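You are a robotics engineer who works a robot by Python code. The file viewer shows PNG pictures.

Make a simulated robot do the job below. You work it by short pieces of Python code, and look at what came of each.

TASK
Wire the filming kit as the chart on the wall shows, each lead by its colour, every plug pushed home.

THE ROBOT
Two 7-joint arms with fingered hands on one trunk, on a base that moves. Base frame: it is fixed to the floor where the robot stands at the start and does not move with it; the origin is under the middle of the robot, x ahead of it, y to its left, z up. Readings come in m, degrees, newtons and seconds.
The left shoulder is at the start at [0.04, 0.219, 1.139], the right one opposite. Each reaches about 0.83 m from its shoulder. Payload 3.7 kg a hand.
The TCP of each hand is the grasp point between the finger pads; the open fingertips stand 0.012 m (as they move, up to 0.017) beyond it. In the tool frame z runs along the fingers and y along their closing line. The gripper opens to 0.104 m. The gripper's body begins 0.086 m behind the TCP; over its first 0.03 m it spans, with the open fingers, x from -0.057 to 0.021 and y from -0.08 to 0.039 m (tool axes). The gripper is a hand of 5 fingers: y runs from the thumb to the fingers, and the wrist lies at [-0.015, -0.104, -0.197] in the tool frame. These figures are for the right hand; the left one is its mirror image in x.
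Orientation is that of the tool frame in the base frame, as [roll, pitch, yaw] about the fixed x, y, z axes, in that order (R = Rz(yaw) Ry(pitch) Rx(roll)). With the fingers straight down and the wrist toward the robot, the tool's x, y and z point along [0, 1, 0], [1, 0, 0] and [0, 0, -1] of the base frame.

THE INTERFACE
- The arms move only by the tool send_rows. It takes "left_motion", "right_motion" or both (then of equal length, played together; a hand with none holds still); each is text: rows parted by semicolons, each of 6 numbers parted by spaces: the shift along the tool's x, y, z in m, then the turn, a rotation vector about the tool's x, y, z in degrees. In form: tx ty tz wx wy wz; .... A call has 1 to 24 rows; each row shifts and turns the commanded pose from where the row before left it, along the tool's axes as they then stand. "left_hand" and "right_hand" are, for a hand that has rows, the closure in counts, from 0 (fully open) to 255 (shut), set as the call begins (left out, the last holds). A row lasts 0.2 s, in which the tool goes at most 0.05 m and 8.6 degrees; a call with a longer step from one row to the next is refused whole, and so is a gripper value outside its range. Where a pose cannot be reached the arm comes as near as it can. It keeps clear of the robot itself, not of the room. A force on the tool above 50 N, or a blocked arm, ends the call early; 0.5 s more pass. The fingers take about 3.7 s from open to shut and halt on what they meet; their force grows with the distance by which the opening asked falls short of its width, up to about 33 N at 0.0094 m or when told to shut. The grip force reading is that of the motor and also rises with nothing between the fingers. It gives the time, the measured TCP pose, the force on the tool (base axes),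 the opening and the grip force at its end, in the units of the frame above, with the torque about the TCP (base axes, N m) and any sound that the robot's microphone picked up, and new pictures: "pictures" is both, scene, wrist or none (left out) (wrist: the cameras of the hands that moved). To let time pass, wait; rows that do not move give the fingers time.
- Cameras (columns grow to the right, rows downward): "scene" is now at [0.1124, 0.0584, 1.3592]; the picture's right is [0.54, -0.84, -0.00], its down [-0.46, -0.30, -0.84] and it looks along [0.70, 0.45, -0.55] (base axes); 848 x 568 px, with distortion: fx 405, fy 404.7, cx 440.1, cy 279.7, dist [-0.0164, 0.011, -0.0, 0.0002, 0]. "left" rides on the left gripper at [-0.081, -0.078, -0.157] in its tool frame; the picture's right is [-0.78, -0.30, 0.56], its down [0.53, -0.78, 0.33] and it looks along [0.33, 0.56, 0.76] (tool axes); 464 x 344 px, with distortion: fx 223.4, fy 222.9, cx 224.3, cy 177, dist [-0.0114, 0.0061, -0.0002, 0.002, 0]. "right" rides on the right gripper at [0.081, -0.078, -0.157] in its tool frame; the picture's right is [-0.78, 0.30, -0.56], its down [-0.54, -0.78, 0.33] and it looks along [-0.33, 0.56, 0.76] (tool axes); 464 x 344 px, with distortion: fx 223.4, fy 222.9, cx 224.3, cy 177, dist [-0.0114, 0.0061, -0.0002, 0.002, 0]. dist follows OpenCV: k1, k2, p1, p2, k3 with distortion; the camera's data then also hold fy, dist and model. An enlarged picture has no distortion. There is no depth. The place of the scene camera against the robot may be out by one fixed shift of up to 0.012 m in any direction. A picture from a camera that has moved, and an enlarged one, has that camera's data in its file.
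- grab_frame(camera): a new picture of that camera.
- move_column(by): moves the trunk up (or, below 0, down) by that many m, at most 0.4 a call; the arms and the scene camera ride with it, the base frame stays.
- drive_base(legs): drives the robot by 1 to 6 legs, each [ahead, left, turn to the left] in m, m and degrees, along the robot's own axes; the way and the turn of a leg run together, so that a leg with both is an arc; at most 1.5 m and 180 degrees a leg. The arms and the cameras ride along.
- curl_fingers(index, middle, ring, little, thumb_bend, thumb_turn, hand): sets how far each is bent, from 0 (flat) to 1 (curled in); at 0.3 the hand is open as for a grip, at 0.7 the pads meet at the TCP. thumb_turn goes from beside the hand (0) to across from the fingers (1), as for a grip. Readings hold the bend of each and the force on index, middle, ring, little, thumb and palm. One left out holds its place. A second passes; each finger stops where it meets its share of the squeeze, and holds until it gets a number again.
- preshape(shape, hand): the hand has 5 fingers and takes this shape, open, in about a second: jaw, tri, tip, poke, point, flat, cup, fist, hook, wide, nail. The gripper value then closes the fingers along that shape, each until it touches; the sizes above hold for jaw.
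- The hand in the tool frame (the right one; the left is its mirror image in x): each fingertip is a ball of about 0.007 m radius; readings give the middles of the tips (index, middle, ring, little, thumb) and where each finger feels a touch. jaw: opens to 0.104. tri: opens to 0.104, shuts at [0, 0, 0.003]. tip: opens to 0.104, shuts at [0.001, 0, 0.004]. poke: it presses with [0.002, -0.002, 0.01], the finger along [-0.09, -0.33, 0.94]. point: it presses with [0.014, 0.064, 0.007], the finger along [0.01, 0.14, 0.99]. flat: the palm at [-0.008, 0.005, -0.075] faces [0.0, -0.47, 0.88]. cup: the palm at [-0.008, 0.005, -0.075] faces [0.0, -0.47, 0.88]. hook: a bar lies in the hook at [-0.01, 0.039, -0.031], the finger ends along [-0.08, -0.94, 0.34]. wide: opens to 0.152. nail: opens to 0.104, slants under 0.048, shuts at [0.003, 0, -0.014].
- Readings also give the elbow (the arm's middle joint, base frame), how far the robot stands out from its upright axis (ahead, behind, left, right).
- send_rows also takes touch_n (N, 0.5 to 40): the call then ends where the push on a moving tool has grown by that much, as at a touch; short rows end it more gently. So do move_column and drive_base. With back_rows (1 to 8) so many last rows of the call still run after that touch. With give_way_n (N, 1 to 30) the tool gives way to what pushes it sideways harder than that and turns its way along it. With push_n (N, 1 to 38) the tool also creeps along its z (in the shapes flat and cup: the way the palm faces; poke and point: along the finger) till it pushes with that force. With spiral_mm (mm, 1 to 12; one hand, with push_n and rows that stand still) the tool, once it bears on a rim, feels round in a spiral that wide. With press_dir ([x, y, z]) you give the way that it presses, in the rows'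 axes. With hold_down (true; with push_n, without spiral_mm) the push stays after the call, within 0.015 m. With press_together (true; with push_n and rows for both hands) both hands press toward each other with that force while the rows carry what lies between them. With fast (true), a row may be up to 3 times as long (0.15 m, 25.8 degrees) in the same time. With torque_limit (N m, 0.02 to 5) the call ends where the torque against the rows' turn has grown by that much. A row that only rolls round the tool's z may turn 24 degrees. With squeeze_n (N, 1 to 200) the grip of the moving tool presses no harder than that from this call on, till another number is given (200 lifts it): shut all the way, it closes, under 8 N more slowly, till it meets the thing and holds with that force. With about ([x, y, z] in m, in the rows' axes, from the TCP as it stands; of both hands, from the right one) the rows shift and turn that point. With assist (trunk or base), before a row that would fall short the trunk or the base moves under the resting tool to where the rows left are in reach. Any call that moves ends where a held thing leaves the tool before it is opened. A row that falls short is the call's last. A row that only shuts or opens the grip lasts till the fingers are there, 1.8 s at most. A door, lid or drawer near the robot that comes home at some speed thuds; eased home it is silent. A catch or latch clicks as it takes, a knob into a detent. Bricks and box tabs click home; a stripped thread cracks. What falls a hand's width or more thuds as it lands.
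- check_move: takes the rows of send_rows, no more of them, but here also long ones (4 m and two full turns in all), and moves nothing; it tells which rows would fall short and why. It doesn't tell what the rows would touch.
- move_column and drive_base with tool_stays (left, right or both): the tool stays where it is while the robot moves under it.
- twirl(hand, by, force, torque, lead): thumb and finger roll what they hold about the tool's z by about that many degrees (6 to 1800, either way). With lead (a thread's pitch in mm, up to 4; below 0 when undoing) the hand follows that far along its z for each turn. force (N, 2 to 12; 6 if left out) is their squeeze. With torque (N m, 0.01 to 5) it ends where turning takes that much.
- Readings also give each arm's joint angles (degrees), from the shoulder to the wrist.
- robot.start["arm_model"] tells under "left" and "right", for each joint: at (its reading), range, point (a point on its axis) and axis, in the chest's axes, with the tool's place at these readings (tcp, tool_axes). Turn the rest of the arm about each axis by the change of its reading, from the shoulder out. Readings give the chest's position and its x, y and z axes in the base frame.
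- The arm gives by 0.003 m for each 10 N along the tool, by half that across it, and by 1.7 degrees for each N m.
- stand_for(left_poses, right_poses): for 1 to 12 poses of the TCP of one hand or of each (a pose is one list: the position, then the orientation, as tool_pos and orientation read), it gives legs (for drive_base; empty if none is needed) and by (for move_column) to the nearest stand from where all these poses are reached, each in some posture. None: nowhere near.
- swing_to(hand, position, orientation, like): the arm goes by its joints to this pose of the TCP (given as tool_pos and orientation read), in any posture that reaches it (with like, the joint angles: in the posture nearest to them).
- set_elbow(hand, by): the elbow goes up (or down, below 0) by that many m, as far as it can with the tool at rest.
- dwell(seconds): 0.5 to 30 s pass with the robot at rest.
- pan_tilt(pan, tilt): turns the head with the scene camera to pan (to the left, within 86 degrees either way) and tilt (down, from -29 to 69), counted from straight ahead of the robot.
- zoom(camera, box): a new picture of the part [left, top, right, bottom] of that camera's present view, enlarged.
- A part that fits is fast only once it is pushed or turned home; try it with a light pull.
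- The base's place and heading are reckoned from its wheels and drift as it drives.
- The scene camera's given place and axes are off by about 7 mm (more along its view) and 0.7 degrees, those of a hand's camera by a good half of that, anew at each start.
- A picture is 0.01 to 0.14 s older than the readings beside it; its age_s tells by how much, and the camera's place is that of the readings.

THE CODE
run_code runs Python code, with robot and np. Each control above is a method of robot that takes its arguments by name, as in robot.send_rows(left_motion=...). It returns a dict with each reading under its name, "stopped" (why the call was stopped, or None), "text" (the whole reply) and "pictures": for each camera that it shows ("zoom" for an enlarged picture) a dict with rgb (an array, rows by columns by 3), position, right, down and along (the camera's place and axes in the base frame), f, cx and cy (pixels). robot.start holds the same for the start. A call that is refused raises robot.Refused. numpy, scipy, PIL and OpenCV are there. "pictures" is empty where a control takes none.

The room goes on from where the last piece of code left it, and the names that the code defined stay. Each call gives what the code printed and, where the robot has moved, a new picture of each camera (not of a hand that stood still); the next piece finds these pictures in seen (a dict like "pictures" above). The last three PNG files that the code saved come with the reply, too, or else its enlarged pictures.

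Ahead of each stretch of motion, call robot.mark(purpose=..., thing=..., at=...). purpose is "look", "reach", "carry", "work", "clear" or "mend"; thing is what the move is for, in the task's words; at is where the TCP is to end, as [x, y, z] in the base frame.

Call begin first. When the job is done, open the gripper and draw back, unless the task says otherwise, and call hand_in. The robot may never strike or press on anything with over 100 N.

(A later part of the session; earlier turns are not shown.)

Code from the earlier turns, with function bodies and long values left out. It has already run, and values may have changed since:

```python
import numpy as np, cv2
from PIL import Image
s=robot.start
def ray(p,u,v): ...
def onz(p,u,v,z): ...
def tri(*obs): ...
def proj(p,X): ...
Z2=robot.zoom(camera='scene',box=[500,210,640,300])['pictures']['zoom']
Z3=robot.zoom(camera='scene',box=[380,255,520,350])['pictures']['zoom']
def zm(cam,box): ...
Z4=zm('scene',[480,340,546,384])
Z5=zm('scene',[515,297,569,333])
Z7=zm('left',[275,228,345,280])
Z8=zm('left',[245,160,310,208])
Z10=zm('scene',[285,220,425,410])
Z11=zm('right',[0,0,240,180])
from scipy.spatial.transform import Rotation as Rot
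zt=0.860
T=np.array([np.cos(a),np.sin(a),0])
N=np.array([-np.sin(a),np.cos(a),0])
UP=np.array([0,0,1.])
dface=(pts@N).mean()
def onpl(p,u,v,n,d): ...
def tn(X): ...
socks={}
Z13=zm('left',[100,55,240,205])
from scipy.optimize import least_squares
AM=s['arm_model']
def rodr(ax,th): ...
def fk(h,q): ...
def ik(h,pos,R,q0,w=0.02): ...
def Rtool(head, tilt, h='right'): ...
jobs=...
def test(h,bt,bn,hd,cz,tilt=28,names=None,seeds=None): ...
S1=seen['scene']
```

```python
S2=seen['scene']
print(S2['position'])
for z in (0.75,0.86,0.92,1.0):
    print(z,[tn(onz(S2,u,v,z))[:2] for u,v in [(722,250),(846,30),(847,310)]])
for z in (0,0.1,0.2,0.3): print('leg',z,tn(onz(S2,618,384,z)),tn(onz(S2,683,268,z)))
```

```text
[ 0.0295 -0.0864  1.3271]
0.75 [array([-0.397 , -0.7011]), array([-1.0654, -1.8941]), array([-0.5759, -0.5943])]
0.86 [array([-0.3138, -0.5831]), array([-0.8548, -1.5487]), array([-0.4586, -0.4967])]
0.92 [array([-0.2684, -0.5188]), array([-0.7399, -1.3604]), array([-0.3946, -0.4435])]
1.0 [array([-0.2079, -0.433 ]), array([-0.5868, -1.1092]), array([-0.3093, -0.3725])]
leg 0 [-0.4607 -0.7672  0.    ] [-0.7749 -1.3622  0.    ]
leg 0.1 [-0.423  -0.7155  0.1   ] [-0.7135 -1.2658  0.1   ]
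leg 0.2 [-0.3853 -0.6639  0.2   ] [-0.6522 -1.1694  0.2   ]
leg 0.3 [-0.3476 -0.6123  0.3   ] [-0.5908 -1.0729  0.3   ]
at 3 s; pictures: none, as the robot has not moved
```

```python
jobs['B2']=(0.714,0.294,0.87,197)
sd=[AM['right']['at'],[75,47,-93,120,-151,70,-58],[60,60,-80,100,-140,40,-120]]
for st in [(0.5,-0.19,110,1.14),(0.5,-0.19,110,1.08),(0.44,-0.20,100,1.08),(0.44,-0.20,100,1.04),(0.6,-0.22,90,1.14)]:
    print(st);test('right',*st,tilt=25,seeds=sd,names=['Y2','B1','B2','R1','R2','camout','video'])
```

```text
(0.5, -0.19, 110, 1.14)
  Y2      err 0.000 margin   7.8 [  80.   58. -103.  136. -153.   88.  -39.] elbow [0.88 0.18 1.1 ]
  B1      err 0.000 margin  17.7 [  26.   93.  -48.  111.  -87.   26. -154.] elbow [0.99 0.04 1.15]
  R1      err 0.000 margin   5.8 [  94.   71. -114.   76. -103.  109.   10.] elbow [0.93 0.13 1.14]
  R2      err 0.000 margin  17.2 [-49. 123.   2.  85. -78.  84.  13.] elbow [0.89 0.15 1.24]
  camout  err 0.002 margin   5.9 [  86.  -17. -107.   18. -115.  101.  -27.] elbow [0.49 0.16 1.11]
  video   err 0.000 margin  27.6 [  67.   84.  -78.   89. -136.   79.  -49.] elbow [0.97 0.07 1.13]
  B2      err 0.001 margin  17.7 [  39.  100.  -65.  118.  -86.   21. -154.] elbow [1.   0.01 1.17]
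(0.5, -0.19, 110, 1.08)
  Y2      err 0.000 margin   4.5 [  93.   59. -104.  140. -140.   90.  -40.] elbow [0.88 0.18 1.09]
  B1      err 0.000 margin  18.5 [  49.   95.  -59.  114.  -83.   36. -153.] elbow [0.99 0.03 1.1 ]
  R1      err 0.000 margin  18.9 [-46. 128.   4.  79. -73.  91.   7.] elbow [0.87 0.15 1.2 ]
  R2      err 0.000 margin  22.4 [-36. 125.  -4.  88. -76.  90.  10.] elbow [0.9  0.12 1.21]
  camout  err 0.001 margin   8.2 [  93.  -15. -109.   24. -109.  105.  -28.] elbow [0.5  0.17 1.09]
  video   err 0.000 margin  28.5 [  76.   86.  -77.   90. -135.   86.  -55.] elbow [0.98 0.07 1.07]
  B2      err 0.000 margin  17.7 [  61.  102.  -73.  121.  -82.   34. -154.] elbow [ 1.   -0.01  1.11]
(0.44, -0.2, 100, 1.08)
  Y2      err 0.000 margin  10.5 [  86.   59.  -95.  134. -141.   81.  -55.] elbow [0.88 0.1  1.07]
  B1      err 0.000 margin   5.7 [  36.   76.  -33.   99.  -84.   54. -166.] elbow [ 0.94 -0.01  1.02]
  R1      err 0.000 margin   6.5 [ 101.   55. -120.   58. -102.  109.   -6.] elbow [0.86 0.11 1.11]
  R2      err 0.000 margin   4.7 [ 104.   63. -120.   69. -105.  110.   -2.] elbow [0.89 0.08 1.11]
  camout  err 0.003 margin   1.9 [  92.  -21. -106.   19. -115.  101.  -35.] elbow [0.47 0.14 1.09]
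  video   err 0.000 margin  33.1 [  93.   70.  -96.   72. -131.   76.  -63.] elbow [0.91 0.05 1.08]
  B2      err 0.000 margin   3.9 [  19.   87.  -24.  107.  -77.   46. -168.] elbow [ 0.96 -0.04  1.06]
(0.44, -0.2, 100, 1.04)
  Y2      err 0.000 margin   9.9 [  95.   60.  -96.  134. -132.   83.  -56.] elbow [0.88 0.09 1.06]
  B1      err 0.000 margin   7.8 [  47.   78.  -39.  100.  -82.   58. -164.] elbow [ 0.94 -0.    1.  ]
  R1      err 0.000 margin   3.3 [ 107.   55. -124.   58. -101.  112.   -8.] elbow [0.86 0.11 1.09]
  R2      err 0.000 margin   1.2 [ 111.   63. -124.   70. -104.  114.   -5.] elbow [0.89 0.07 1.09]
  camout  err 0.003 margin   1.3 [  96.  -22. -106.   17. -113.  103.  -38.] elbow [0.47 0.13 1.07]
  video   err 0.000 margin  34.4 [  99.   69.  -97.   71. -130.   80.  -67.] elbow [0.91 0.05 1.06]
  B2      err 0.000 margin   6.5 [  23.   87.  -21.  107.  -76.   52. -166.] elbow [ 0.96 -0.04  1.03]
(0.6, -0.22, 90, 1.14)
  Y2      err 0.000 margin  26.0 [  92.   11. -111.  103. -138.   75.  -38.] elbow [0.86 0.13 1.15]
  B1      err 0.000 margin  32.3 [  77.   44.  -89.   91. -101.   38. -140.] elbow [1.03 0.05 1.09]
  R1      err 0.000 margin   6.8 [  90.   19. -119.   40.  -90.  108.    4.] elbow [0.9  0.12 1.13]
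  R2      err 0.000 margin   9.0 [  95.   27. -124.   59.  -87.  106.   13.] elbow [0.95 0.11 1.15]
  camout  err 1.279 margin   0.0 [  82.  -23.  -90.   39. -136.   83.  -24.] elbow [0.68 0.1  1.1 ]
  video   err 0.000 margin  36.0 [  92.   36. -109.   66. -126.   79.  -42.] elbow [0.99 0.08 1.14]
  B2      err 0.000 margin  38.3 [  75.   51.  -89.  102. -107.   39. -134.] elbow [1.05 0.03 1.09]
at 3 s; pictures: none, as the robot has not moved
```

```python
def leg(p0,p1):
    th=np.radians(p1[2]-p0[2]);d=np.array(p1[:2])-p0[:2];a=np.radians(p0[2])+th/2
    k=1 if abs(th)<1e-6 else (th/2)/np.sin(th/2)
    return [k*(np.cos(a)*d[0]+np.sin(a)*d[1]),k*(-np.sin(a)*d[0]+np.cos(a)*d[1]),p1[2]-p0[2]]
W=[(0,0.003,6.81),(0.24,-0.285,58),(0.48,-0.21,110)]
legs=[leg(W[0],W[1]),leg(W[1],W[2])];print(legs)
p=np.array(W[0],float);mn=[9,9,-9]
for L in legs:
    for i in range(100):
        a=np.radians(p[2]+L[2]/200);p+=np.array([np.cos(a)*L[0]-np.sin(a)*L[1],np.sin(a)*L[0]+np.cos(a)*L[1],L[2]])/100
        a=np.radians(p[2])
        mn=[min(mn[0],np.hypot(p[0]+0.27,p[1]+0.52)),min(mn[1],np.hypot(p[0]-0.315,p[1]-0.09),np.hypot(p[0]-0.36,p[1]-0.09)),max(mn[2],p[1]+0.674*np.sin(a)+0.275*max(np.cos(a),0))]
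print(p,mn)
if mn[0]>0.47 and mn[1]>0.31 and mn[2]<0.45:
    robot.mark(purpose='reach',thing='yellow lead (drive to the front of the table)',at=[0.58,0.214,0.87])
    robot.pan_tilt(pan=-36,tilt=34)
    r=robot.drive_base(legs=[[float(x) for x in L] for L in legs]);print(r['text'])
```

```text
[[np.float64(0.049932368676997414), np.float64(-0.38442794204447733), 51.19], [np.float64(0.10318088279217291), np.float64(-0.23896285210676715), 52]]
[  0.48  -0.21 110.  ] [np.float64(0.5005792089047303), np.float64(0.32311114116339934), np.float64(0.43977789061298567)]
time: 10.5
left_tool_pos: [0.0786, 0.2734, 1.1495]
left_orientation: [-179.9, 0.1, -165.2]
left_contact_force: [-1.2, 0.1, 0.3]
left_moment: [0.03, -0.01, 0.01]
left_finger_gap: 0.1035
left_grasp_force: 0.0
left_shape: jaw
left_bend: [0.3, 0.3, 0.3, 0.3, 0.3, 0.97]
left_finger forces: [0.1, 0.1, 0.1, 0.1, 0.1, 0.0]
left_fingertips: [[-0.0053, 0.058, 0.003], [0.0116, 0.0591, 0.0037], [0.0278, 0.0603, 0.0004], [0.0429, 0.0565, -0.0186], [0.0008, -0.059, 0.0024]]
left_joint angles: [91.4, 31.8, -48.6, 78.6, 56.1, -101.7, 32.1]
left_elbow: [0.0027, -0.0359, 1.1618]
right_tool_pos: [0.374, 0.1068, 1.152]
right_orientation: [-179.8, 0.1, -165.3]
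right_contact_force: [0.1, 0.1, -0.4]
right_moment: [0.01, -0.04, 0.01]
right_finger_gap: 0.1033
right_grasp_force: 0.0
right_shape: jaw
right_bend: [0.3, 0.3, 0.3, 0.3, 0.3, 0.97]
right_finger forces: [0.0, 0.0, 0.0, 0.0, 0.0, 0.1]
right_fingertips: [[0.0061, 0.0583, 0.002], [-0.0109, 0.0591, 0.0038], [-0.0283, 0.0587, -0.0007], [-0.0427, 0.0565, -0.0191], [0.0005, -0.0587, 0.0026]]
right_joint angles: [117.0, 22.1, -71.5, 117.9, -91.5, 107.3, -85.9]
right_elbow: [0.6757, 0.1251, 1.2822]
trunk travel left (down, up): [-0.376, 0.095]
robot x, y, heading: [0.4406, -0.2465, 104.7]
stands out: [0.674, 0.358, 0.453, 0.386]
chest position: [0.4415, -0.2455, 1.1381]
chest axes: [[-0.2535, 0.9673, -0.0027], [-0.9673, -0.2535, -0.0004], [-0.0011, 0.0025, 1.0]]
head pan, tilt: [-36.0, 34.0]
at 10 s; pictures: scene, right, left
```

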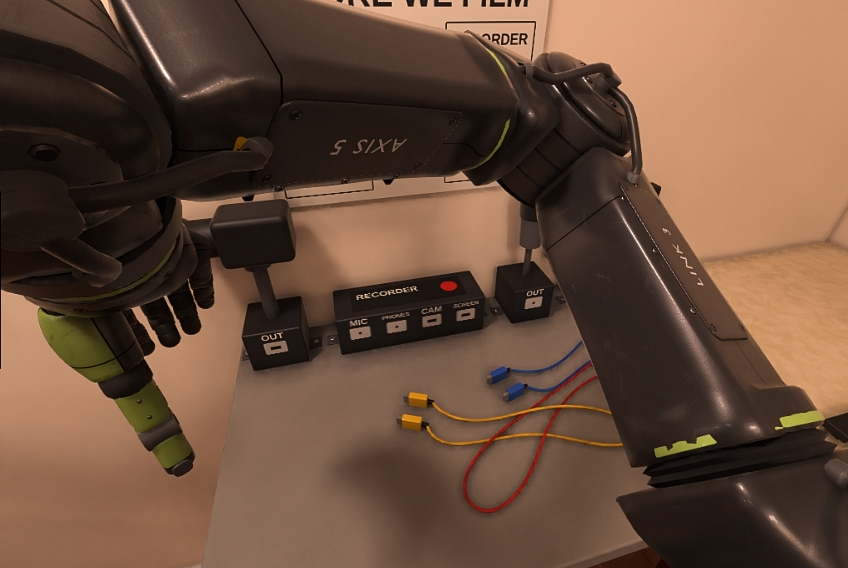

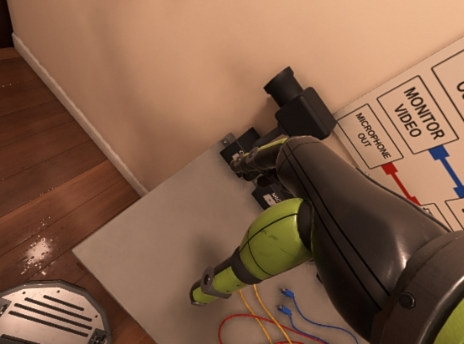

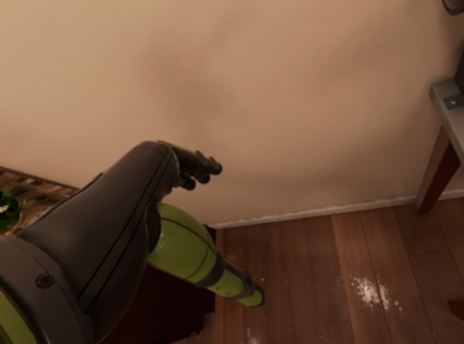

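```python
S3=seen['scene'];R3=seen['right'];r3=r
A1=zm('scene',[385,380,455,440])
A2=zm('scene',[330,270,490,360])
A3=zm('scene',[165,190,345,380])
```

```text
at 10 s; pictures: 028_zoom.png, 029_zoom.png, 030_zoom.png
```

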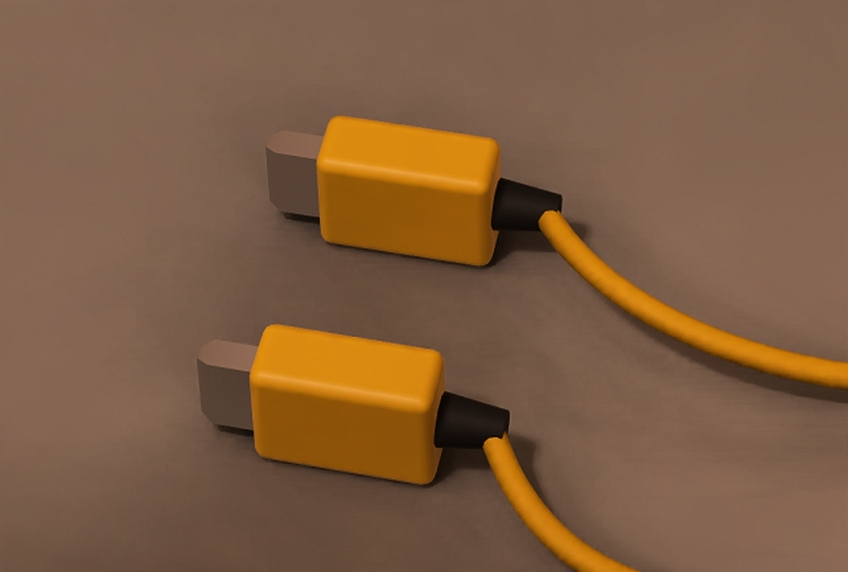

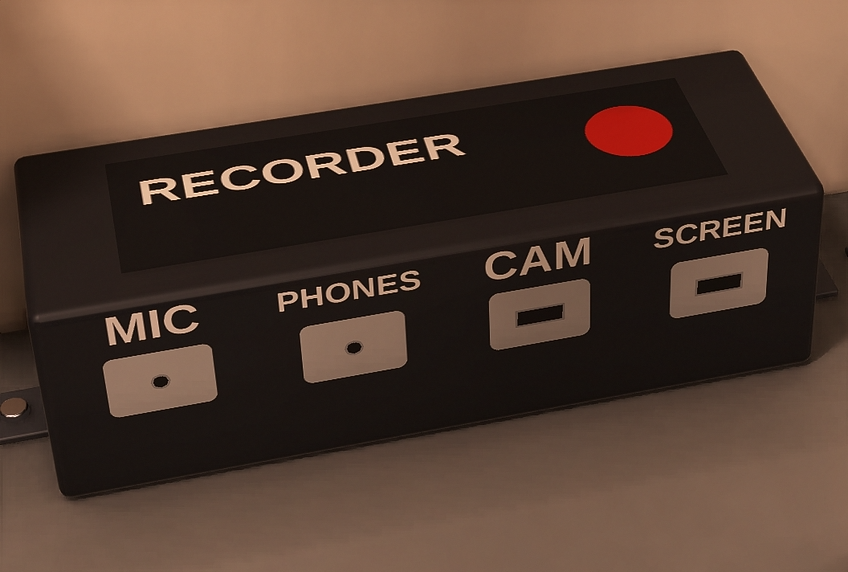

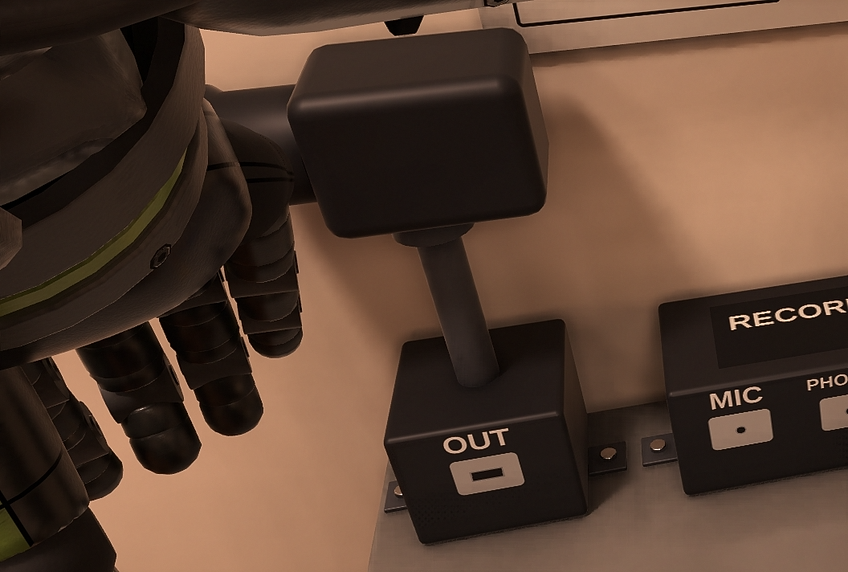

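```python
A4=zm('scene',[475,355,545,410])
A5=zm('right',[210,120,310,215])
A6=zm('right',[255,275,325,330])
```

```text
at 10 s; pictures: 031_zoom.png, 032_zoom.png, 033_zoom.png
```

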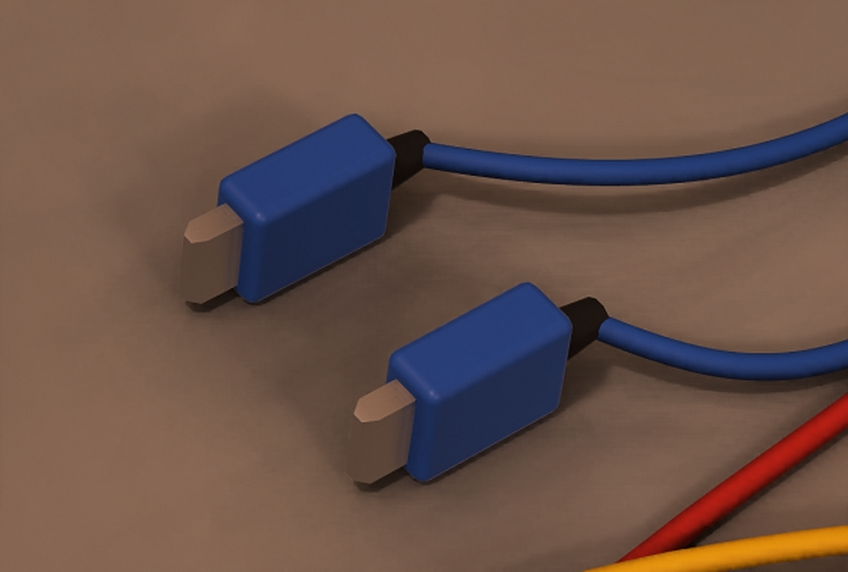

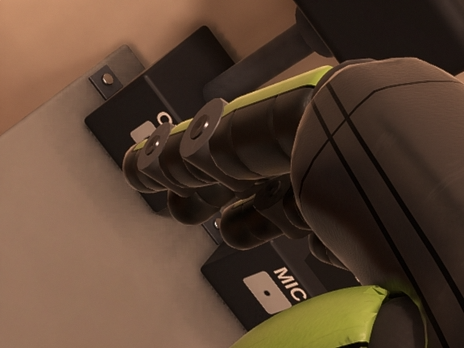

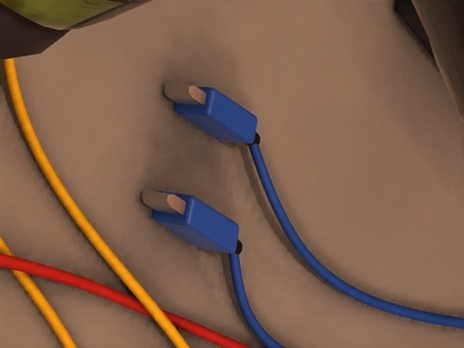

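```python
T0,N0,socks0,dface0=T.copy(),N.copy(),dict(socks),dface
pts=np.array([onz(A3,423,545,zt),onz(A3,588,516,zt),onz(A2,66,497,zt),onz(A2,808,361,zt),onz(S3,510,323.5,zt),onz(S3,549,316,zt)])
c=np.polyfit(pts[:4,0],pts[:4,1],1);a=np.arctan(c[0]);print(np.degrees(a))
T=np.array([np.cos(a),np.sin(a),0]);N=np.array([-np.sin(a),np.cos(a),0]);print(pts@N,pts@T)
dface=(pts[:4]@N).mean()
for n,(p,u,v) in dict(camout=(A3,487,474),mic=(A2,160.5,381.5),phones=(A2,354,347.5),cam=(A2,540,314.5),screen=(A2,719,283.5),micout=(S3,533.5,303)).items():
    socks[n]=onpl(p,u,v,N,dface);print(n,socks[n],tn(socks[n]))
print('mic tri',tri((A2,160.5,381.5),(A5,267,292.5)))
print('screw',tri((A3,608,454),(A5,216,224)))
print('B1 tip',tri((A4,188,239),(A6,192,89)),'B2',tri((A4,358,419),(A6,170,197)))
# top face corners of plugs
for nm,p,cs in [('Y1',A1,[(333,116),(499,138),(488,188),(319,163)]),('Y2',A1,[(268,323),(444,350),(432,406),(252,377)]),('B1',A4,[(219,184),(355,112),(395,146),(259,220)]),('B2',A4,[(388,357),(527,281),(572,319),(431,399)])]:
    C=np.array([onz(p,u,v,zt+0.020) for u,v in cs]);d=(C[0]+C[3]-C[1]-C[2])/2
    print(nm,C.mean(0),'len',np.linalg.norm(d),'head',np.degrees(np.arctan2(d[1],d[0])),'thick',np.linalg.norm(C[0]-C[3]),np.linalg.norm(C[1]-C[2]))
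# side face of Y2
Pb=onz(A1,430,487,zt);Pa=onz(A1,256,457,zt);d=(Pa-Pb)/np.linalg.norm(Pa-Pb);nn=np.cross(UP,d)
for nm,off,(u,v) in [('top',0,(432,406)),('blade tip top',0.0055,(199,358)),('blade top root',0.0033,(250,373)),('blade bot root',0.0033,(252,430)),('boot end',0.0055,(508,428))]:
    X=onpl(A1,u,v,nn,Pb@nn-off);print(nm,(X-Pb)@d,X[2]-zt)
for n_ in (0.005,0.015,0.025): print([tn(onpl(A3,u,v,N,dface+n_)) for u,v in [(295,105),(520,85),(535,212),(330,238)]])
print('pole',tn(onz(A3,478,372,0.934)))
```

```text
-5.874275765376493
[0.4496 0.4483 0.4502 0.4493 0.4511 0.4517] [0.3153 0.4026 0.4577 0.7133 0.7692 0.8512]
camout [0.4018 0.4104 0.9026] [0.3577 0.4494 0.9026]
mic [0.536  0.3966 0.9022] [0.4926 0.4494 0.9022]
phones [0.5978 0.3902 0.9022] [0.5547 0.4494 0.9022]
cam [0.6595 0.3839 0.9024] [0.6168 0.4494 0.9024]
screen [0.7213 0.3775 0.9022] [0.6788 0.4494 0.9022]
micout [0.8528 0.364  0.9015] [0.8111 0.4494 0.9015]
mic tri (array([0.5339, 0.3728, 0.9273]), [0.0035, 0.0035])
screw (array([0.4665, 0.36  , 0.9461]), [0.0053, 0.0053])
B1 tip (array([0.694 , 0.238 , 0.8982]), [0.0034, 0.0034]) B2 (array([0.7018, 0.2012, 0.8967]), [0.0034, 0.0034])
Y1 [0.5899 0.254  0.88  ] len 0.026705010924954788 head 148.8933898005612 thick 0.009373762143412677 0.009808451980322395
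Y2 [0.5689 0.2201 0.88  ] len 0.026958020402720374 head 148.32773847174346 thick 0.009633896264763835 0.00980497423085147
B1 [0.7241 0.2549 0.88  ] len 0.02704586829988902 head -167.79485776895388 thick 0.008924905562305763 0.00878461513781553
B2 [0.7315 0.2158 0.88  ] len 0.02696536897442253 head -168.56776808367675 thick 0.009234779352990352 0.009029435938187379
top -0.000800387914853921 0.019376694116555626
blade tip top 0.03642686202903768 0.013726996750152876
blade top root 0.0278392576917177 0.015281789061346696
blade bot root 0.028254377690773706 0.0016439321275819596
boot end -0.010817019960750244 0.009491159950925199
[array([0.3262, 0.4544, 1.1229]), array([0.4184, 0.4544, 1.1208]), array([0.412 , 0.4544, 1.0551]), array([0.3216, 0.4544, 1.0556])]
[array([0.3233, 0.4644, 1.1185]), array([0.4171, 0.4644, 1.1164]), array([0.4106, 0.4644, 1.0495]), array([0.3185, 0.4644, 1.0499])]
[array([0.3203, 0.4744, 1.1141]), array([0.4159, 0.4744, 1.1119]), array([0.4093, 0.4744, 1.0438]), array([0.3155, 0.4744, 1.0443])]
pole [0.357  0.4991 0.934 ]
at 10 s; pictures: none, as the robot has not moved
```

```python
from scipy.spatial.transform import Slerp
last=r3
def pose(r=None):
    r=r or last
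    return np.array(r['right_tool_pos'],float),Rot.from_euler('xyz',r['right_orientation'],degrees=True).as_matrix()
def mkrows(wps,step=0.04,dang=7.5,ease=True,start=None,nmin=1,smooth=True):
    p0,R0_=start or pose()
    P=[p0]+[np.array(w[0],float) for w in wps];Rs=[R0_]
    for w in wps: Rs.append(Rs[-1] if w[1] is None else w[1])
    cost=[max(np.linalg.norm(P[i+1]-P[i])/step,np.degrees(Rot.from_matrix(Rs[i].T@Rs[i+1]).magnitude())/dang,1e-3) for i in range(len(wps))]
    cs=np.r_[0,np.cumsum(cost)];sl=Slerp(cs,Rot.from_matrix(np.array(Rs)))
    n=max(nmin,int(np.ceil(cs[-1]+(1.0 if ease and cs[-1]>1 else 0))))
    w=np.ones(n)
    if ease and n>=3: w[0]=w[-1]=0.5
    u=np.clip(np.r_[0,np.cumsum(w)]/w.sum()*cs[-1],0,cs[-1])
    PP=np.stack([np.interp(u,cs,np.array(P)[:,k]) for k in range(3)],1);RR=sl(u).as_matrix()
    rows=[np.r_[RR[i].T@(PP[i+1]-PP[i]),Rot.from_matrix(RR[i].T@RR[i+1]).as_rotvec(degrees=True)] for i in range(n)]
    return rows
def txt(rows): return '; '.join(' '.join(f'{x:.5f}' for x in r) for r in rows)
def show(r=None):
    r=r or last
    print('t',r['time'],'stopped',r['stopped'],'| pos',r['right_tool_pos'],'ori',r['right_orientation'],'| F',r['right_contact_force'],'M',r['right_moment'])
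    print('  gap',r['right_finger_gap'],'grip',r['right_grasp_force'],'ff',r['right_finger forces'],'q',r['right_joint angles'])
    print('  tips',r['right_fingertips'][0],r['right_fingertips'][4])
    known=set(r3.keys())
    for line in r['text'].split('\n'):
        if line.split(':')[0] not in known: print('  *',line)
def send(rows,**kw):
    global last
    last=robot.send_rows(right_motion=txt(rows),**kw);show();return last
def go(wps,step=0.04,dang=7.5,ease=True,nmin=1,hold=0,**kw):
    rows=mkrows(wps,step,dang,ease,nmin=nmin)+[np.zeros(6)]*hold
    assert len(rows)<=24,len(rows)
    return send(rows,**kw)
def chk(wps,**kw):
    rows=mkrows(wps,**kw);c=robot.check_move(right_motion=txt(rows));print(len(rows),'rows:',c['text']);return c
def hv(h): return np.array([np.cos(np.radians(h)),np.sin(np.radians(h)),0])
TILT=30
Y2=np.array([0.569,0.220,zt]);Rg=Rtool(148.5,TILT)
tgt=Y2-0.004*Rg[:,1]+UP*0.075
c=chk([(tgt,Rg)])
print(c.keys())
```

```text
9 rows: right hand would fall short: row 6, 7 (row 6: joint 4 at its end (1 is at the shoulder); short by 0.017 m and 3.0 degrees; another posture of the arm reaches the last pose; with assist the robot looks for a place from which the rows are in reach)
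right fingertips at the last pose, as now bent (base frame): [[0.593, 0.268, 0.936], [0.606, 0.261, 0.927], [0.62, 0.252, 0.922], [0.638, 0.239, 0.931], [0.537, 0.165, 0.934]]
dict_keys(['stopped', 'text', 'right hand would fall short', 'right fingertips at the last pose, as now bent (base frame)', 'pictures'])
at 10 s; pictures: scene
```

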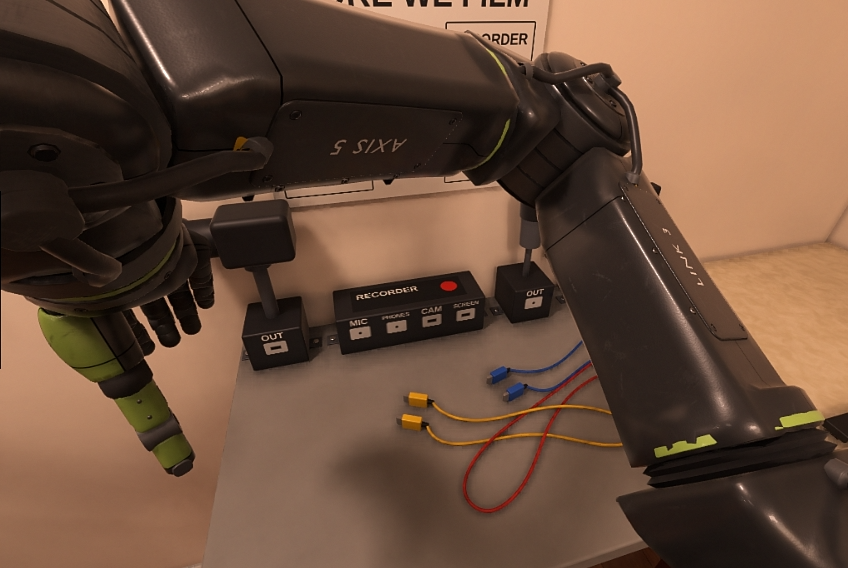

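```python
def ikw(pos,R,q0=None):
    C=np.array(last['chest axes']).T;c0=np.array(last['chest position'])
    q,e,mg=ik('right',C.T@(pos-c0),C.T@R,np.array(q0 if q0 is not None else last['right_joint angles'],float))
    return np.round(q),round(e,3),round(mg,1)
for dz in (0.075,0.02,0.01): print(ikw(Y2+UP*dz,Rg))
p0,R0_=pose()
def mid(Ra,Rb,f=0.5): return Slerp([0,1],Rot.from_matrix([Ra,Rb]))(f).as_matrix()
wp=[(np.array([0.45,0.235,1.04]),mid(R0_,Rg,0.5)),(tgt,Rg)]
c=chk(wp)
c=chk(wp+[(Y2+UP*0.02-0.02*Rg[:,1],Rg)])
```

```text
(array([  77.,   72.,  -86.,  143., -146.,   84.,  -49.]), np.float64(0.001), np.float64(1.0))
(array([  61.,   70.,  -83.,  140., -158.,   81.,  -47.]), np.float64(0.001), np.float64(4.2))
(array([  59.,   69.,  -83.,  139., -161.,   80.,  -47.]), np.float64(0.001), np.float64(3.5))
10 rows: every row is in reach
right fingertips at the last pose, as now bent (base frame): [[0.593, 0.268, 0.936], [0.606, 0.261, 0.927], [0.62, 0.253, 0.922], [0.638, 0.239, 0.93], [0.537, 0.165, 0.934]]
12 rows: every row is in reach
right fingertips at the last pose, as now bent (base frame): [[0.585, 0.254, 0.881], [0.597, 0.248, 0.872], [0.612, 0.239, 0.867], [0.63, 0.225, 0.876], [0.528, 0.152, 0.879]]
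at 10 s; pictures: scene
```

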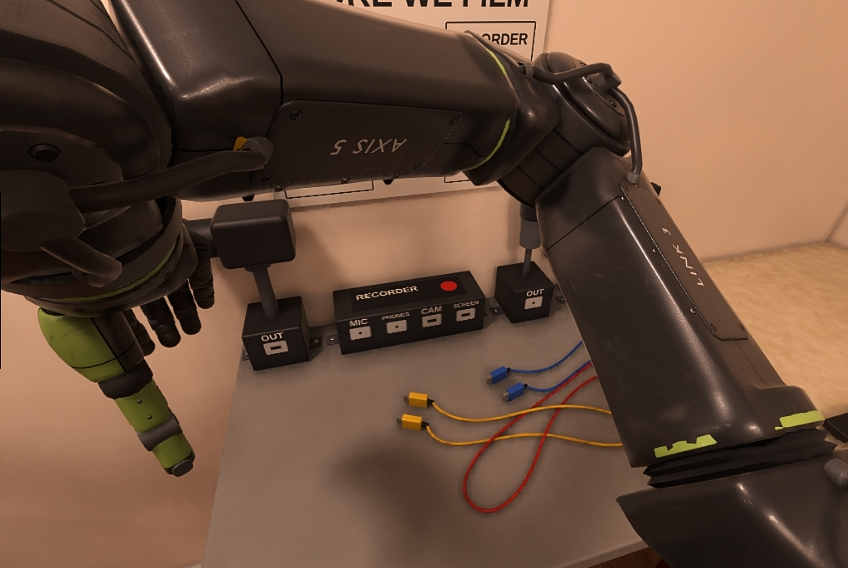

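```python
c=chk(wp+[(Y2+UP*0.008-0.025*Rg[:,1],Rg)])
robot.mark(purpose='reach',thing='yellow lead, first plug',at=[float(x) for x in Y2+UP*0.022])
last=robot.preshape(shape='tip',hand='right');show()
r=go(wp,right_hand=170)
print(r['text'])
```

```text
12 rows: every row is in reach
right fingertips at the last pose, as now bent (base frame): [[0.582, 0.25, 0.869], [0.595, 0.244, 0.86], [0.609, 0.235, 0.855], [0.627, 0.221, 0.864], [0.526, 0.147, 0.867]]
t 11.4 stopped None | pos [0.3748, 0.1053, 1.1518] ori [-179.8, 0.1, -165.3] | F [0.5, 0.2, 1.3] M [0.01, 0.01, 0.0]
  gap 0.0977 grip 0.0 ff [0.0, 0.0, 0.1, 0.0, 0.0, 0.0] q [117.1, 22.1, -71.5, 117.9, -91.4, 107.3, -85.8]
  tips [-0.0009, 0.0577, 0.0019] [0.0005, -0.0587, 0.0026]
t 14.1 stopped None | pos [0.5684, 0.2169, 0.9374] ori [-179.9, -29.9, 148.4] | F [0.0, -0.3, -0.7] M [0.0, 0.02, 0.02]
  gap 0.0323 grip 0.0 ff [0.1, 0.0, 0.0, 0.0, 0.0, 0.1] q [87.8, 71.7, -98.0, 143.8, -145.0, 82.8, -45.6]
  tips [0.0006, 0.0243, 0.0037] [0.0001, -0.0257, 0.0029]
  * right joints allow a turn about the tool's z of: [260.0, 0.0]
time: 14.1
left_tool_pos: [0.0791, 0.2738, 1.151]
left_orientation: [-179.9, 0.0, -165.2]
left_contact_force: [-0.3, 0.0, -0.4]
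left_moment: [0.02, 0.01, 0.01]
left_finger_gap: 0.1035
left_grasp_force: 0.2
left_shape: jaw
left_bend: [0.3, 0.3, 0.3, 0.3, 0.3, 0.97]
left_finger forces: [0.0, 0.1, 0.0, 0.1, 0.1, 0.0]
left_fingertips: [[-0.0053, 0.058, 0.003], [0.0116, 0.0591, 0.0037], [0.0278, 0.0603, 0.0004], [0.0429, 0.0565, -0.0186], [0.0008, -0.059, 0.0024]]
left_joint angles: [91.4, 31.7, -48.6, 78.4, 56.1, -101.6, 32.0]
left_elbow: [0.0027, -0.0359, 1.1618]
right_tool_pos: [0.5684, 0.2169, 0.9374]
right_orientation: [-179.9, -29.9, 148.4]
right_contact_force: [0.0, -0.3, -0.7]
right_moment: [0.0, 0.02, 0.02]
right_finger_gap: 0.0323
right_grasp_force: 0.0
right_shape: tip
right_bend: [0.56, 0.93, 0.95, 0.96, 0.57, 1.0]
right_finger forces: [0.1, 0.0, 0.0, 0.0, 0.0, 0.1]
right_fingertips: [[0.0006, 0.0243, 0.0037], [-0.0091, -0.004, -0.0463], [-0.0248, -0.0074, -0.055], [-0.0367, -0.0074, -0.0614], [0.0001, -0.0257, 0.0029]]
right_joint angles: [87.8, 71.7, -98.0, 143.8, -145.0, 82.8, -45.6]
right_elbow: [0.902, 0.0346, 1.1333]
right joints allow a turn about the tool's z of: [260.0, 0.0]
trunk travel left (down, up): [-0.376, 0.095]
robot x, y, heading: [0.4407, -0.2465, 104.7]
stands out: [0.674, 0.359, 0.452, 0.576]
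chest position: [0.4412, -0.2462, 1.1368]
chest axes: [[-0.2536, 0.9673, -0.0021], [-0.9673, -0.2536, 0.0004], [-0.0002, 0.0022, 1.0]]
head pan, tilt: [-36.0, 34.0]
at 14 s; pictures: scene, right
```

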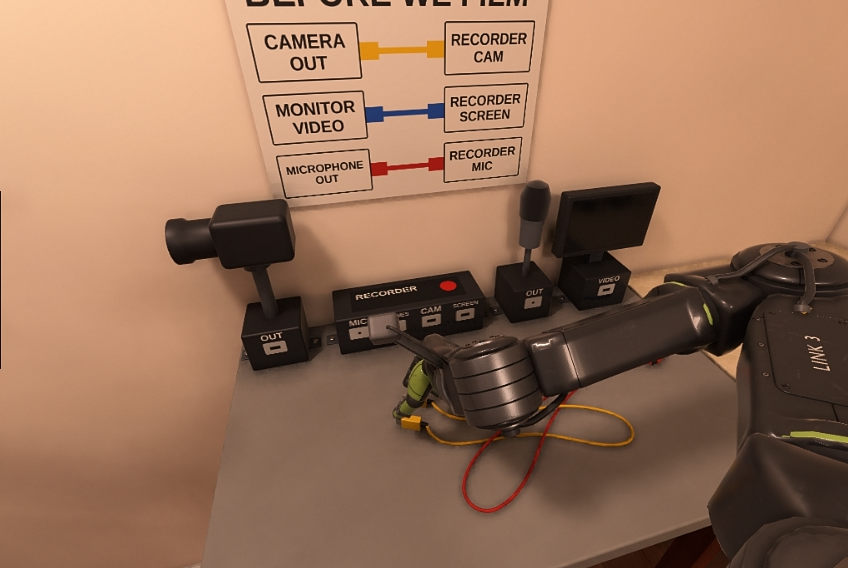

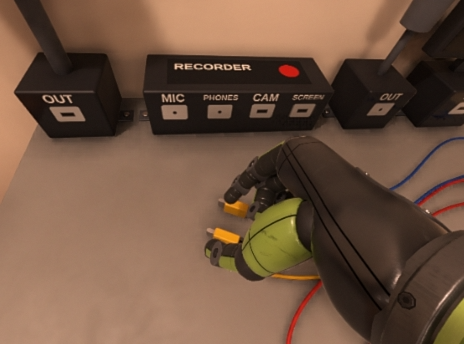

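```python
from scipy import ndimage as ndi
def boxat(cam,u,v,k=6):
    Wd,Ht=(848,568) if cam=='scene' else (464,344)
    w,h=Wd/k,Ht/k
    l=min(max(u-w/2,0),Wd-w);t_=min(max(v-h/2,0),Ht-h)
    return [int(round(l)),int(round(t_)),int(round(l+w)),int(round(t_+h))]
def findhole(z,uv):
    g=cv2.GaussianBlur(z['rgb'][...,0].astype(np.float32),(0,0),1.0);best=None
    u,v=int(uv[0]),int(uv[1]);win=g[max(v-45,0):v+45,max(u-55,0):u+55]
    lo,hi=np.percentile(win,3),np.percentile(win,90);th=(lo+hi)/2
    lab,n=ndi.label(g>th)
    for i in range(1,n+1):
        m=lab==i
        if m.sum()<900: continue
        h=ndi.binary_fill_holes(m)&~m;l2,n2=ndi.label(h)
        if n2==0: continue
        j=1+np.argmax(ndi.sum(h,l2,range(1,n2+1)));hh=l2==j
        if hh.sum()<15 or hh.sum()>0.3*m.sum(): continue
        cy,cx=ndi.center_of_mass(hh);d=np.hypot(cx-uv[0],cy-uv[1])
        if best is None or d<best[0]: best=(d,cx,cy,int(hh.sum()),int(m.sum()))
    return best
OBS=[]
def strip(z): return {k:v for k,v in z.items() if k!='rgb'}
def meas(cam,full,guess,tag):
    out=[]
    for nm,(u,v) in guess.items():
        z=zm(cam,boxat(cam,u,v));o,d=ray(full,u,v);uv=proj(z,o+d)[0]
        b=findhole(z,uv);print(cam,nm,np.round(uv),None if b is None else np.round(b,1))
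        if b is not None and b[0]<45:
            OBS.append((cam,nm,strip(z),b[1],b[2],tag))
            im=z['rgb'].copy();cv2.drawMarker(im,(int(round(b[1])),int(round(b[2]))),(0,255,0),cv2.MARKER_CROSS,9,1)
            out.append(cv2.getRectSubPix(im,(200,150),(b[1],b[2])))
    return out
def sheet(ims,name='sheet.png',cols=4):
    ims=list(ims)
    while len(ims)%cols: ims.append(np.zeros_like(ims[0]))
    Image.fromarray(np.vstack([np.hstack(ims[i:i+cols]) for i in range(0,len(ims),cols)])).save(name)
S4=seen['scene'];R4=seen['right'];r4=last
ims=meas('scene',S4,dict(camout=(275,348),mic=(360,333),phones=(397,327),cam=(432,321),screen=(465,314),micout=(533,303),video=(606,289)),'s4')
ims+=meas('right',R4,dict(camout=(67,114),mic=(174,113),phones=(219,112),cam=(262,111),screen=(303,111),micout=(380,110)),'r4')
sheet(ims)
B1_=zm('right',[195,180,275,270]);B2_=zm('scene',[370,360,470,440])
Image.fromarray(cv2.resize(B1_['rgb'],None,fx=2,fy=2,interpolation=cv2.INTER_CUBIC)).save('a.png');Image.fromarray(B2_['rgb']).save('b.png')
for nm in socks0:
    o=[(z,u,v) for c_,n_,z,u,v,t_ in OBS if n_==nm]
    if len(o)>1: X,e=tri(*o);print(nm,X,tn(X),e)
```

```text
scene camout [425. 285.] [   1.9  425.3  283.3 1019.  8047. ]
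scene mic [425. 285.] [    2.1   422.8   284.8   174.  27462. ]
scene phones [424. 285.] [ 208.   628.6  245.8  850.  6185. ]
scene cam [424. 285.] [   5.3  420.2  282.1  812.  6336. ]
scene screen [424. 286.] [   2.9  424.3  288.5  765.  5998. ]
scene micout [423. 285.] [   2.8  423.5  282.7  133.  5849. ]
scene video [423. 286.] [   4.   424.4  289.5  583.  4634. ]
right camout [232. 174.] [    4.8   236.3   176.4  1651.  13299. ]
right mic [233. 174.] [    5.1   236.9   171.8   263.  12145. ]
right phones [232. 174.] [    3.6   235.8   173.4   265.  11223. ]
right cam [232. 174.] [   0.9  232.2  175.4 1204.  9378. ]
right screen [232. 174.] [   5.6  226.8  172.  1087.  8660. ]
right micout [232. 174.] [   4.   235.1  171.4  179.  7995. ]
camout [0.3975 0.4423 0.8762] [0.3501 0.4807 0.8762] [0.0004, 0.0004]
mic [0.5555 0.5644 0.7579] [0.4948 0.6183 0.7579] [0.0004, 0.0004]
cam [0.6394 0.3276 0.9511] [0.6025 0.3913 0.9511] [0.0008, 0.0008]
screen [0.7037 0.3412 0.9336] [0.6651 0.4114 0.9336] [0.001, 0.001]
micout [0.8354 0.3406 0.9219] [0.7962 0.4243 0.9219] [0.0014, 0.0014]
at 14 s; pictures: sheet.png, a.png, b.png
```

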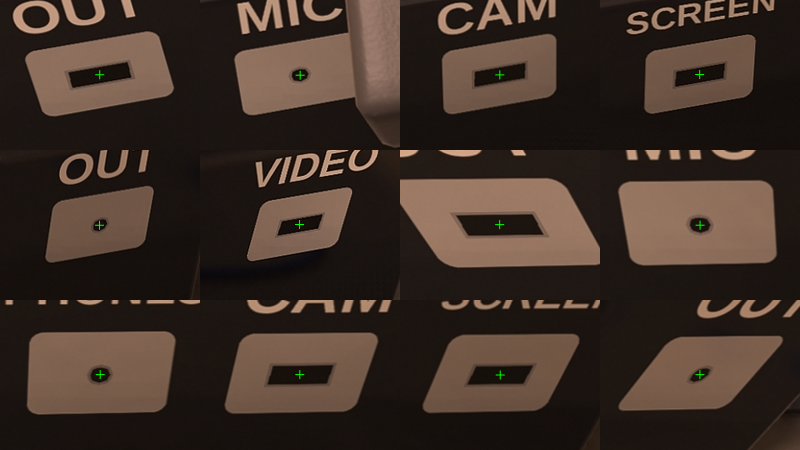

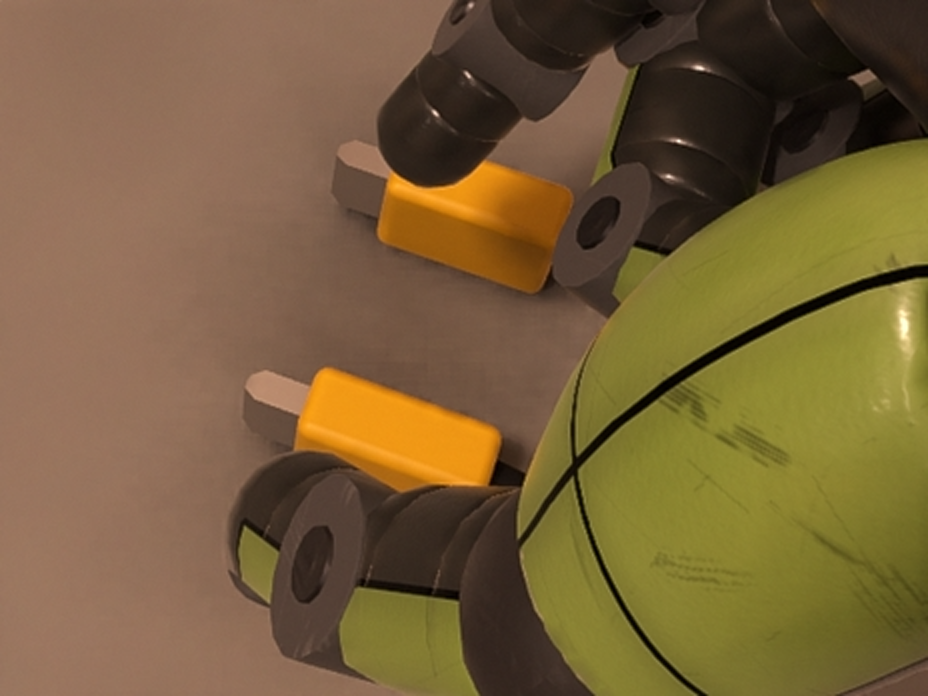

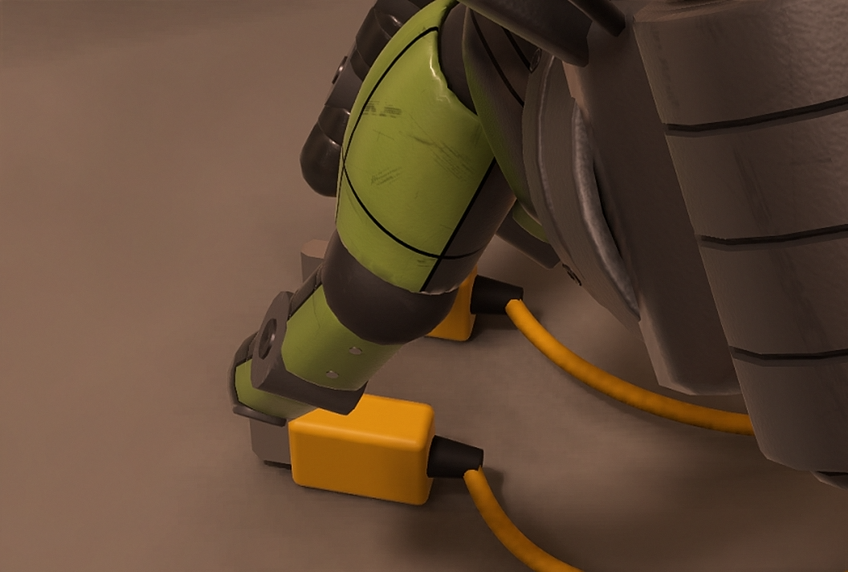

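```python
# start views (stand 0)
OBS0=[('scene','camout',Z10,428,452),('scene','mic',Z3,218,432),('scene','phones',Z3,354,331),('scene','cam',Z3,477,241),('scene','screen',Z3,588,159),('scene','micout',Z2,67,295),('scene','video',Z2,263,151),
('scene','y1tip',Z4,111,199),('left','y1tip',Z7,133,241),('scene','y2tip',Z4,269,398),('left','y2tip',Z7,287,271),
('scene','b1tip',Z5,221,330),('left','b1tip',Z8,200,285),('scene','b2tip',Z5,547,411),('left','b2tip',Z8,306,196),
('scene','y1boot',Z4,408,137),('left','y1boot',Z7,153,72),('scene','y2boot',Z4,580,336),('left','y2boot',Z7,303,92),
('right','phones',Z11,22.5,14.5),('left','video',Z13,303,166),('right','y1boot',Z11,181,146),('right','y2boot',Z11,199,178)]
OBS+=[('scene','phones',strip(A2),354,347.5,'s3'),('right','mic',strip(A5),267,292.5,'r3'),
('scene','y1tip',strip(A1),267,146,'s3'),('scene','y2tip',strip(A1),199,355,'s3'),('right','y1tip',strip(B1_),167.5,77,'r4'),('right','y2tip',strip(B1_),123,193,'r4'),
('scene','y1boot',strip(A1),558,212,'s3'),('scene','y2boot',strip(A1),506,428,'s3'),
('scene','b1tip',strip(A4),188,239,'s3'),('scene','b2tip',strip(A4),358,419,'s3'),('right','b1tip',strip(A6),191,90,'r3'),('right','b2tip',strip(A6),169,198,'r3')]
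def camR(p):
    M=np.stack([p['right'],p['down'],p['along']],1).astype(float);U,_,Vt=np.linalg.svd(M);return U@Vt
CAL={k:np.zeros(6) for k in('scene','left','right')};SH=np.zeros(3)
def cor(p,cam,cal=None,shift=None,hd=104.7):
    c=CAL[cam] if cal is None else cal;Rc=camR(p);q=dict(p)
    q['position']=np.array(p['position'])+Rc@c[:3]
    if cam=='scene': q['position']=q['position']+rodr(UP,np.radians(hd))@(SH if shift is None else shift)
    R2=Rc@Rot.from_rotvec(c[3:]).as_matrix();q['right'],q['down'],q['along']=R2.T;return q
def pp(p,X):
    d=X-p['position'];z=d@p['along'];return np.array([p['f']*(d@p['right'])/z+p['cx'],p['f']*(d@p['down'])/z+p['cy']])
KN=[]  # known world points: cam,pic,u,v,X,sigma(m)
p4,Rt4=pose(r4)
print('index tip predicted',proj(B1_,p4+Rt4@np.array(r4['right_fingertips'][0]))*2,'thumb',proj(B1_,p4+Rt4@np.array(r4['right_fingertips'][4]))*2,B1_['f']*2*0.007/0.206)
print('scene idx',proj(B2_,p4+Rt4@np.array(r4['right_fingertips'][0])),'thumb',proj(B2_,p4+Rt4@np.array(r4['right_fingertips'][4])),B2_['f']*0.007/0.52)
SN=['camout','mic','phones','cam','screen','micout','video']
EXTRA=[]
def bundle(verbose=True):
    global SH,PT
    names=sorted({o[1] for o in OBS}|{o[1] for o in OBS0})
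    X0=[]
    for n in names:
        o=[o for o in OBS if o[1]==n][0];X0.append(onz(o[2],o[3],o[4],0.902 if n in SN else 0.874))
    def un(x): return dict(scene=x[:6],left=x[6:12],right=x[12:18]),x[18:21],x[21:24],dict(zip(names,x[24:].reshape(-1,3)))
    def f(x,rep=False):
        cal,sh,od,P=un(x);res=[]
        for o in OBS:
            e=(pp(cor(o[2],o[0],cal[o[0]],sh),P[o[1]])-o[3:5])/o[2]['f'];res+=list(e/0.0018)
            if rep and np.linalg.norm(e)>0.004: print('   ',o[0],o[1],o[5],np.round(e*1000,1))
        Ro=rodr(UP,od[2])
        for o in OBS0:
            X=Ro@(P[o[1]]-[0.44,-0.25,0])+[0.44+od[0],-0.25+od[1],0]
            e=(pp(cor(o[2],o[0],cal[o[0]],sh,0),X)-o[3:5])/o[2]['f'];res+=list(e/0.0022)
            if rep and np.linalg.norm(e)>0.004: print('   0',o[0],o[1],np.round(e*1000,1))
        for cam,p,u,v,X,sg in KN:
            q=cor(p,cam,cal[cam],sh);e=(pp(q,X)-[u,v])/p['f']*np.linalg.norm(X-q['position']);res+=list(e/sg)
            if rep: print('   known',cam,np.round(e*1000,1))
        res+=list(cal['scene']/np.array([.004,.004,.006,.008,.008,.008]))+list(sh/0.005)+list(od/np.array([.02,.02,.03]))
        for h in('left','right'): res+=list(cal[h]/np.array([.0025,.0025,.0035,.005,.005,.005]))
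        Sx=np.array([P[n] for n in SN]);res+=list((Sx[:,2]-Sx[:,2].mean())/0.0003)
        res+=list((Sx[:,1]-np.polyval(np.polyfit(Sx[:,0],Sx[:,1],1),Sx[:,0]))/0.0003)
        for fn in EXTRA: res+=list(np.atleast_1d(fn(P)))
        return np.array(res)
    r=least_squares(f,np.r_[np.zeros(24),np.ravel(X0)]);cal,sh,od,P=un(r.x);CAL.update(cal);SH=sh;PT=P
    sdv=np.sqrt(np.diag(np.linalg.inv(r.jac.T@r.jac)));_,_,_,Ps=un(sdv)
    if verbose:
        f(r.x,True);print('cost',r.cost,len(r.fun),'cal',cal,sh,od)
        for n in names: print(n,P[n],np.round(Ps[n]*1000,1))
bundle()
```

```text
index tip predicted [[416.0955 114.8655]] thumb [[284.6719 515.7351]] 58.43300970873787
scene idx [[372.2212 140.8695]] thumb [[311.0115 352.0094]] 38.75711538461538
cost 5.41156602818296 132 cal {'scene': array([ 0.0018, -0.0016,  0.0042, -0.0018,  0.0029,  0.0046]), 'left': array([-0.0008, -0.0006, -0.0016,  0.0031, -0.0018,  0.0013]), 'right': array([-0.003 , -0.0007,  0.0014,  0.0025, -0.006 , -0.0019])} [-0.0017 -0.0014  0.0005] [ 0.0007 -0.0059 -0.0128]
b1tip [0.7077 0.2513 0.8759] [2.4 2.6 3.8]
b2tip [0.7149 0.2119 0.8759] [2.5 2.4 3.8]
cam [0.6648 0.3816 0.9036] [1.9 2.9 2.9]
camout [0.4087 0.4106 0.9036] [1.5 3.1 2.9]
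mic [0.5423 0.3955 0.9036] [1.3 3.  2.9]
micout [0.8559 0.3599 0.9036] [3.2 3.  2.9]
phones [0.6037 0.3885 0.9036] [1.6 2.9 2.9]
screen [0.7259 0.3746 0.9036] [2.3 2.9 2.9]
video [1.0083 0.3427 0.9036] [4.4 3.3 2.9]
y1boot [0.6154 0.2434 0.8685] [1.8 2.4 3.7]
y1tip [0.576  0.268  0.8747] [1.4 2.5 3.8]
y2boot [0.5939 0.2089 0.8688] [1.6 2.2 3.6]
y2tip [0.5549 0.234  0.875 ] [1.3 2.2 3.7]
at 14 s; pictures: none, as the robot has not moved
```

```python
KN.append(('right',strip(B1_),435/2,130/2,p4+Rt4@np.array(r4['right_fingertips'][0]),0.001))
bundle()
zt=0.5*(PT['cam'][2]-0.0415+PT['y2boot'][2]-0.0095);print('zt',zt)
ax=PT['y2tip']-PT['y2boot'];ax[2]=0;ax/=np.linalg.norm(ax)
Y2=(PT['y2tip']+PT['y2boot'])/2+0.0005*ax;Y2[2]=zt;hd=np.degrees(np.arctan2(ax[1],ax[0]));print(Y2,hd)
OFF=np.array([0.0004,-0.0007,0.0034])
def tcp(Pc,R): return Pc-R@OFF
Rg=Rtool(hd,TILT);yy=Rg[:,1]
go([(tcp(Y2-0.006*yy+UP*0.0195,Rg),Rg)],step=0.02)
robot.mark(purpose='work',thing='yellow lead, first plug (roll it flat to match the slot)',at=[float(x) for x in tcp(Y2-0.027*yy+UP*0.022,Rg)])
go([(tcp(Y2-0.013*yy+UP*0.0195,Rg),Rg),(tcp(Y2-0.027*yy+UP*0.0215,Rg),Rg)],step=0.005,touch_n=5);
B3_=zm('right',[185,170,285,275])
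```

```text
known right [ 0.8 -0.1]
cost 6.168608231087126 134 cal {'scene': array([ 0.0023, -0.002 ,  0.0043, -0.0017,  0.0031,  0.0047]), 'left': array([-0.0009, -0.001 , -0.0018,  0.0039, -0.002 ,  0.0012]), 'right': array([-0.0016, -0.0015,  0.0007,  0.0008, -0.0067, -0.0017])} [-0.0022 -0.0014  0.001 ] [ 0.0003 -0.0061 -0.0127]
b1tip [0.7087 0.2511 0.8765] [2.2 2.3 3.8]
b2tip [0.7159 0.2117 0.8764] [2.2 2.1 3.7]
cam [0.6659 0.3815 0.9041] [1.6 2.6 2.9]
camout [0.4095 0.4108 0.9041] [1.4 2.9 2.8]
mic [0.5433 0.3955 0.904 ] [1.  2.7 2.9]
micout [0.8571 0.3598 0.904 ] [2.9 2.7 2.9]
phones [0.6048 0.3885 0.9041] [1.2 2.6 2.9]
screen [0.7271 0.3746 0.9041] [2.  2.6 2.9]
video [1.0096 0.3424 0.9041] [4.1 3.  2.9]
y1boot [0.6165 0.2432 0.8688] [1.5 2.1 3.7]
y1tip [0.577  0.2679 0.8751] [1.1 2.2 3.8]
y2boot [0.5949 0.2088 0.8691] [1.4 1.9 3.6]
y2tip [0.556  0.2339 0.8753] [1.  1.9 3.7]
zt 0.8611006913964097
[0.575  0.2216 0.8611] 147.14237835569662
t 16.0 stopped None | pos [0.5733, 0.2146, 0.8819] ori [179.7, -30.3, 147.3] | F [-0.3, 0.4, 0.5] M [0.0, -0.03, 0.01]
  gap 0.0323 grip 0.0 ff [0.1, 0.0, 0.0, 0.0, 0.1, 0.0] q [78.6, 70.2, -102.7, 141.4, -158.5, 80.5, -39.6]
  tips [0.0006, 0.0243, 0.0037] [0.0001, -0.0257, 0.0029]
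  * right joints allow a turn about the tool's z of: [360.0, 0.0]
t 17.3 stopped None | pos [0.5621, 0.2007, 0.8854] ori [-179.6, -30.2, 147.1] | F [0.6, 0.2, 0.6] M [0.04, 0.0, 0.01]
  gap 0.0329 grip 0.1 ff [0.0, 0.0, 0.0, 0.0, 0.0, 0.0] q [78.3, 68.2, -102.2, 143.9, -157.9, 84.4, -37.6]
  tips [0.0006, 0.0243, 0.0037] [0.0001, -0.0257, 0.0029]
  * right joints allow a turn about the tool's z of: [330.0, 0.0]
at 17 s; pictures: scene, right, 060_zoom.png
```

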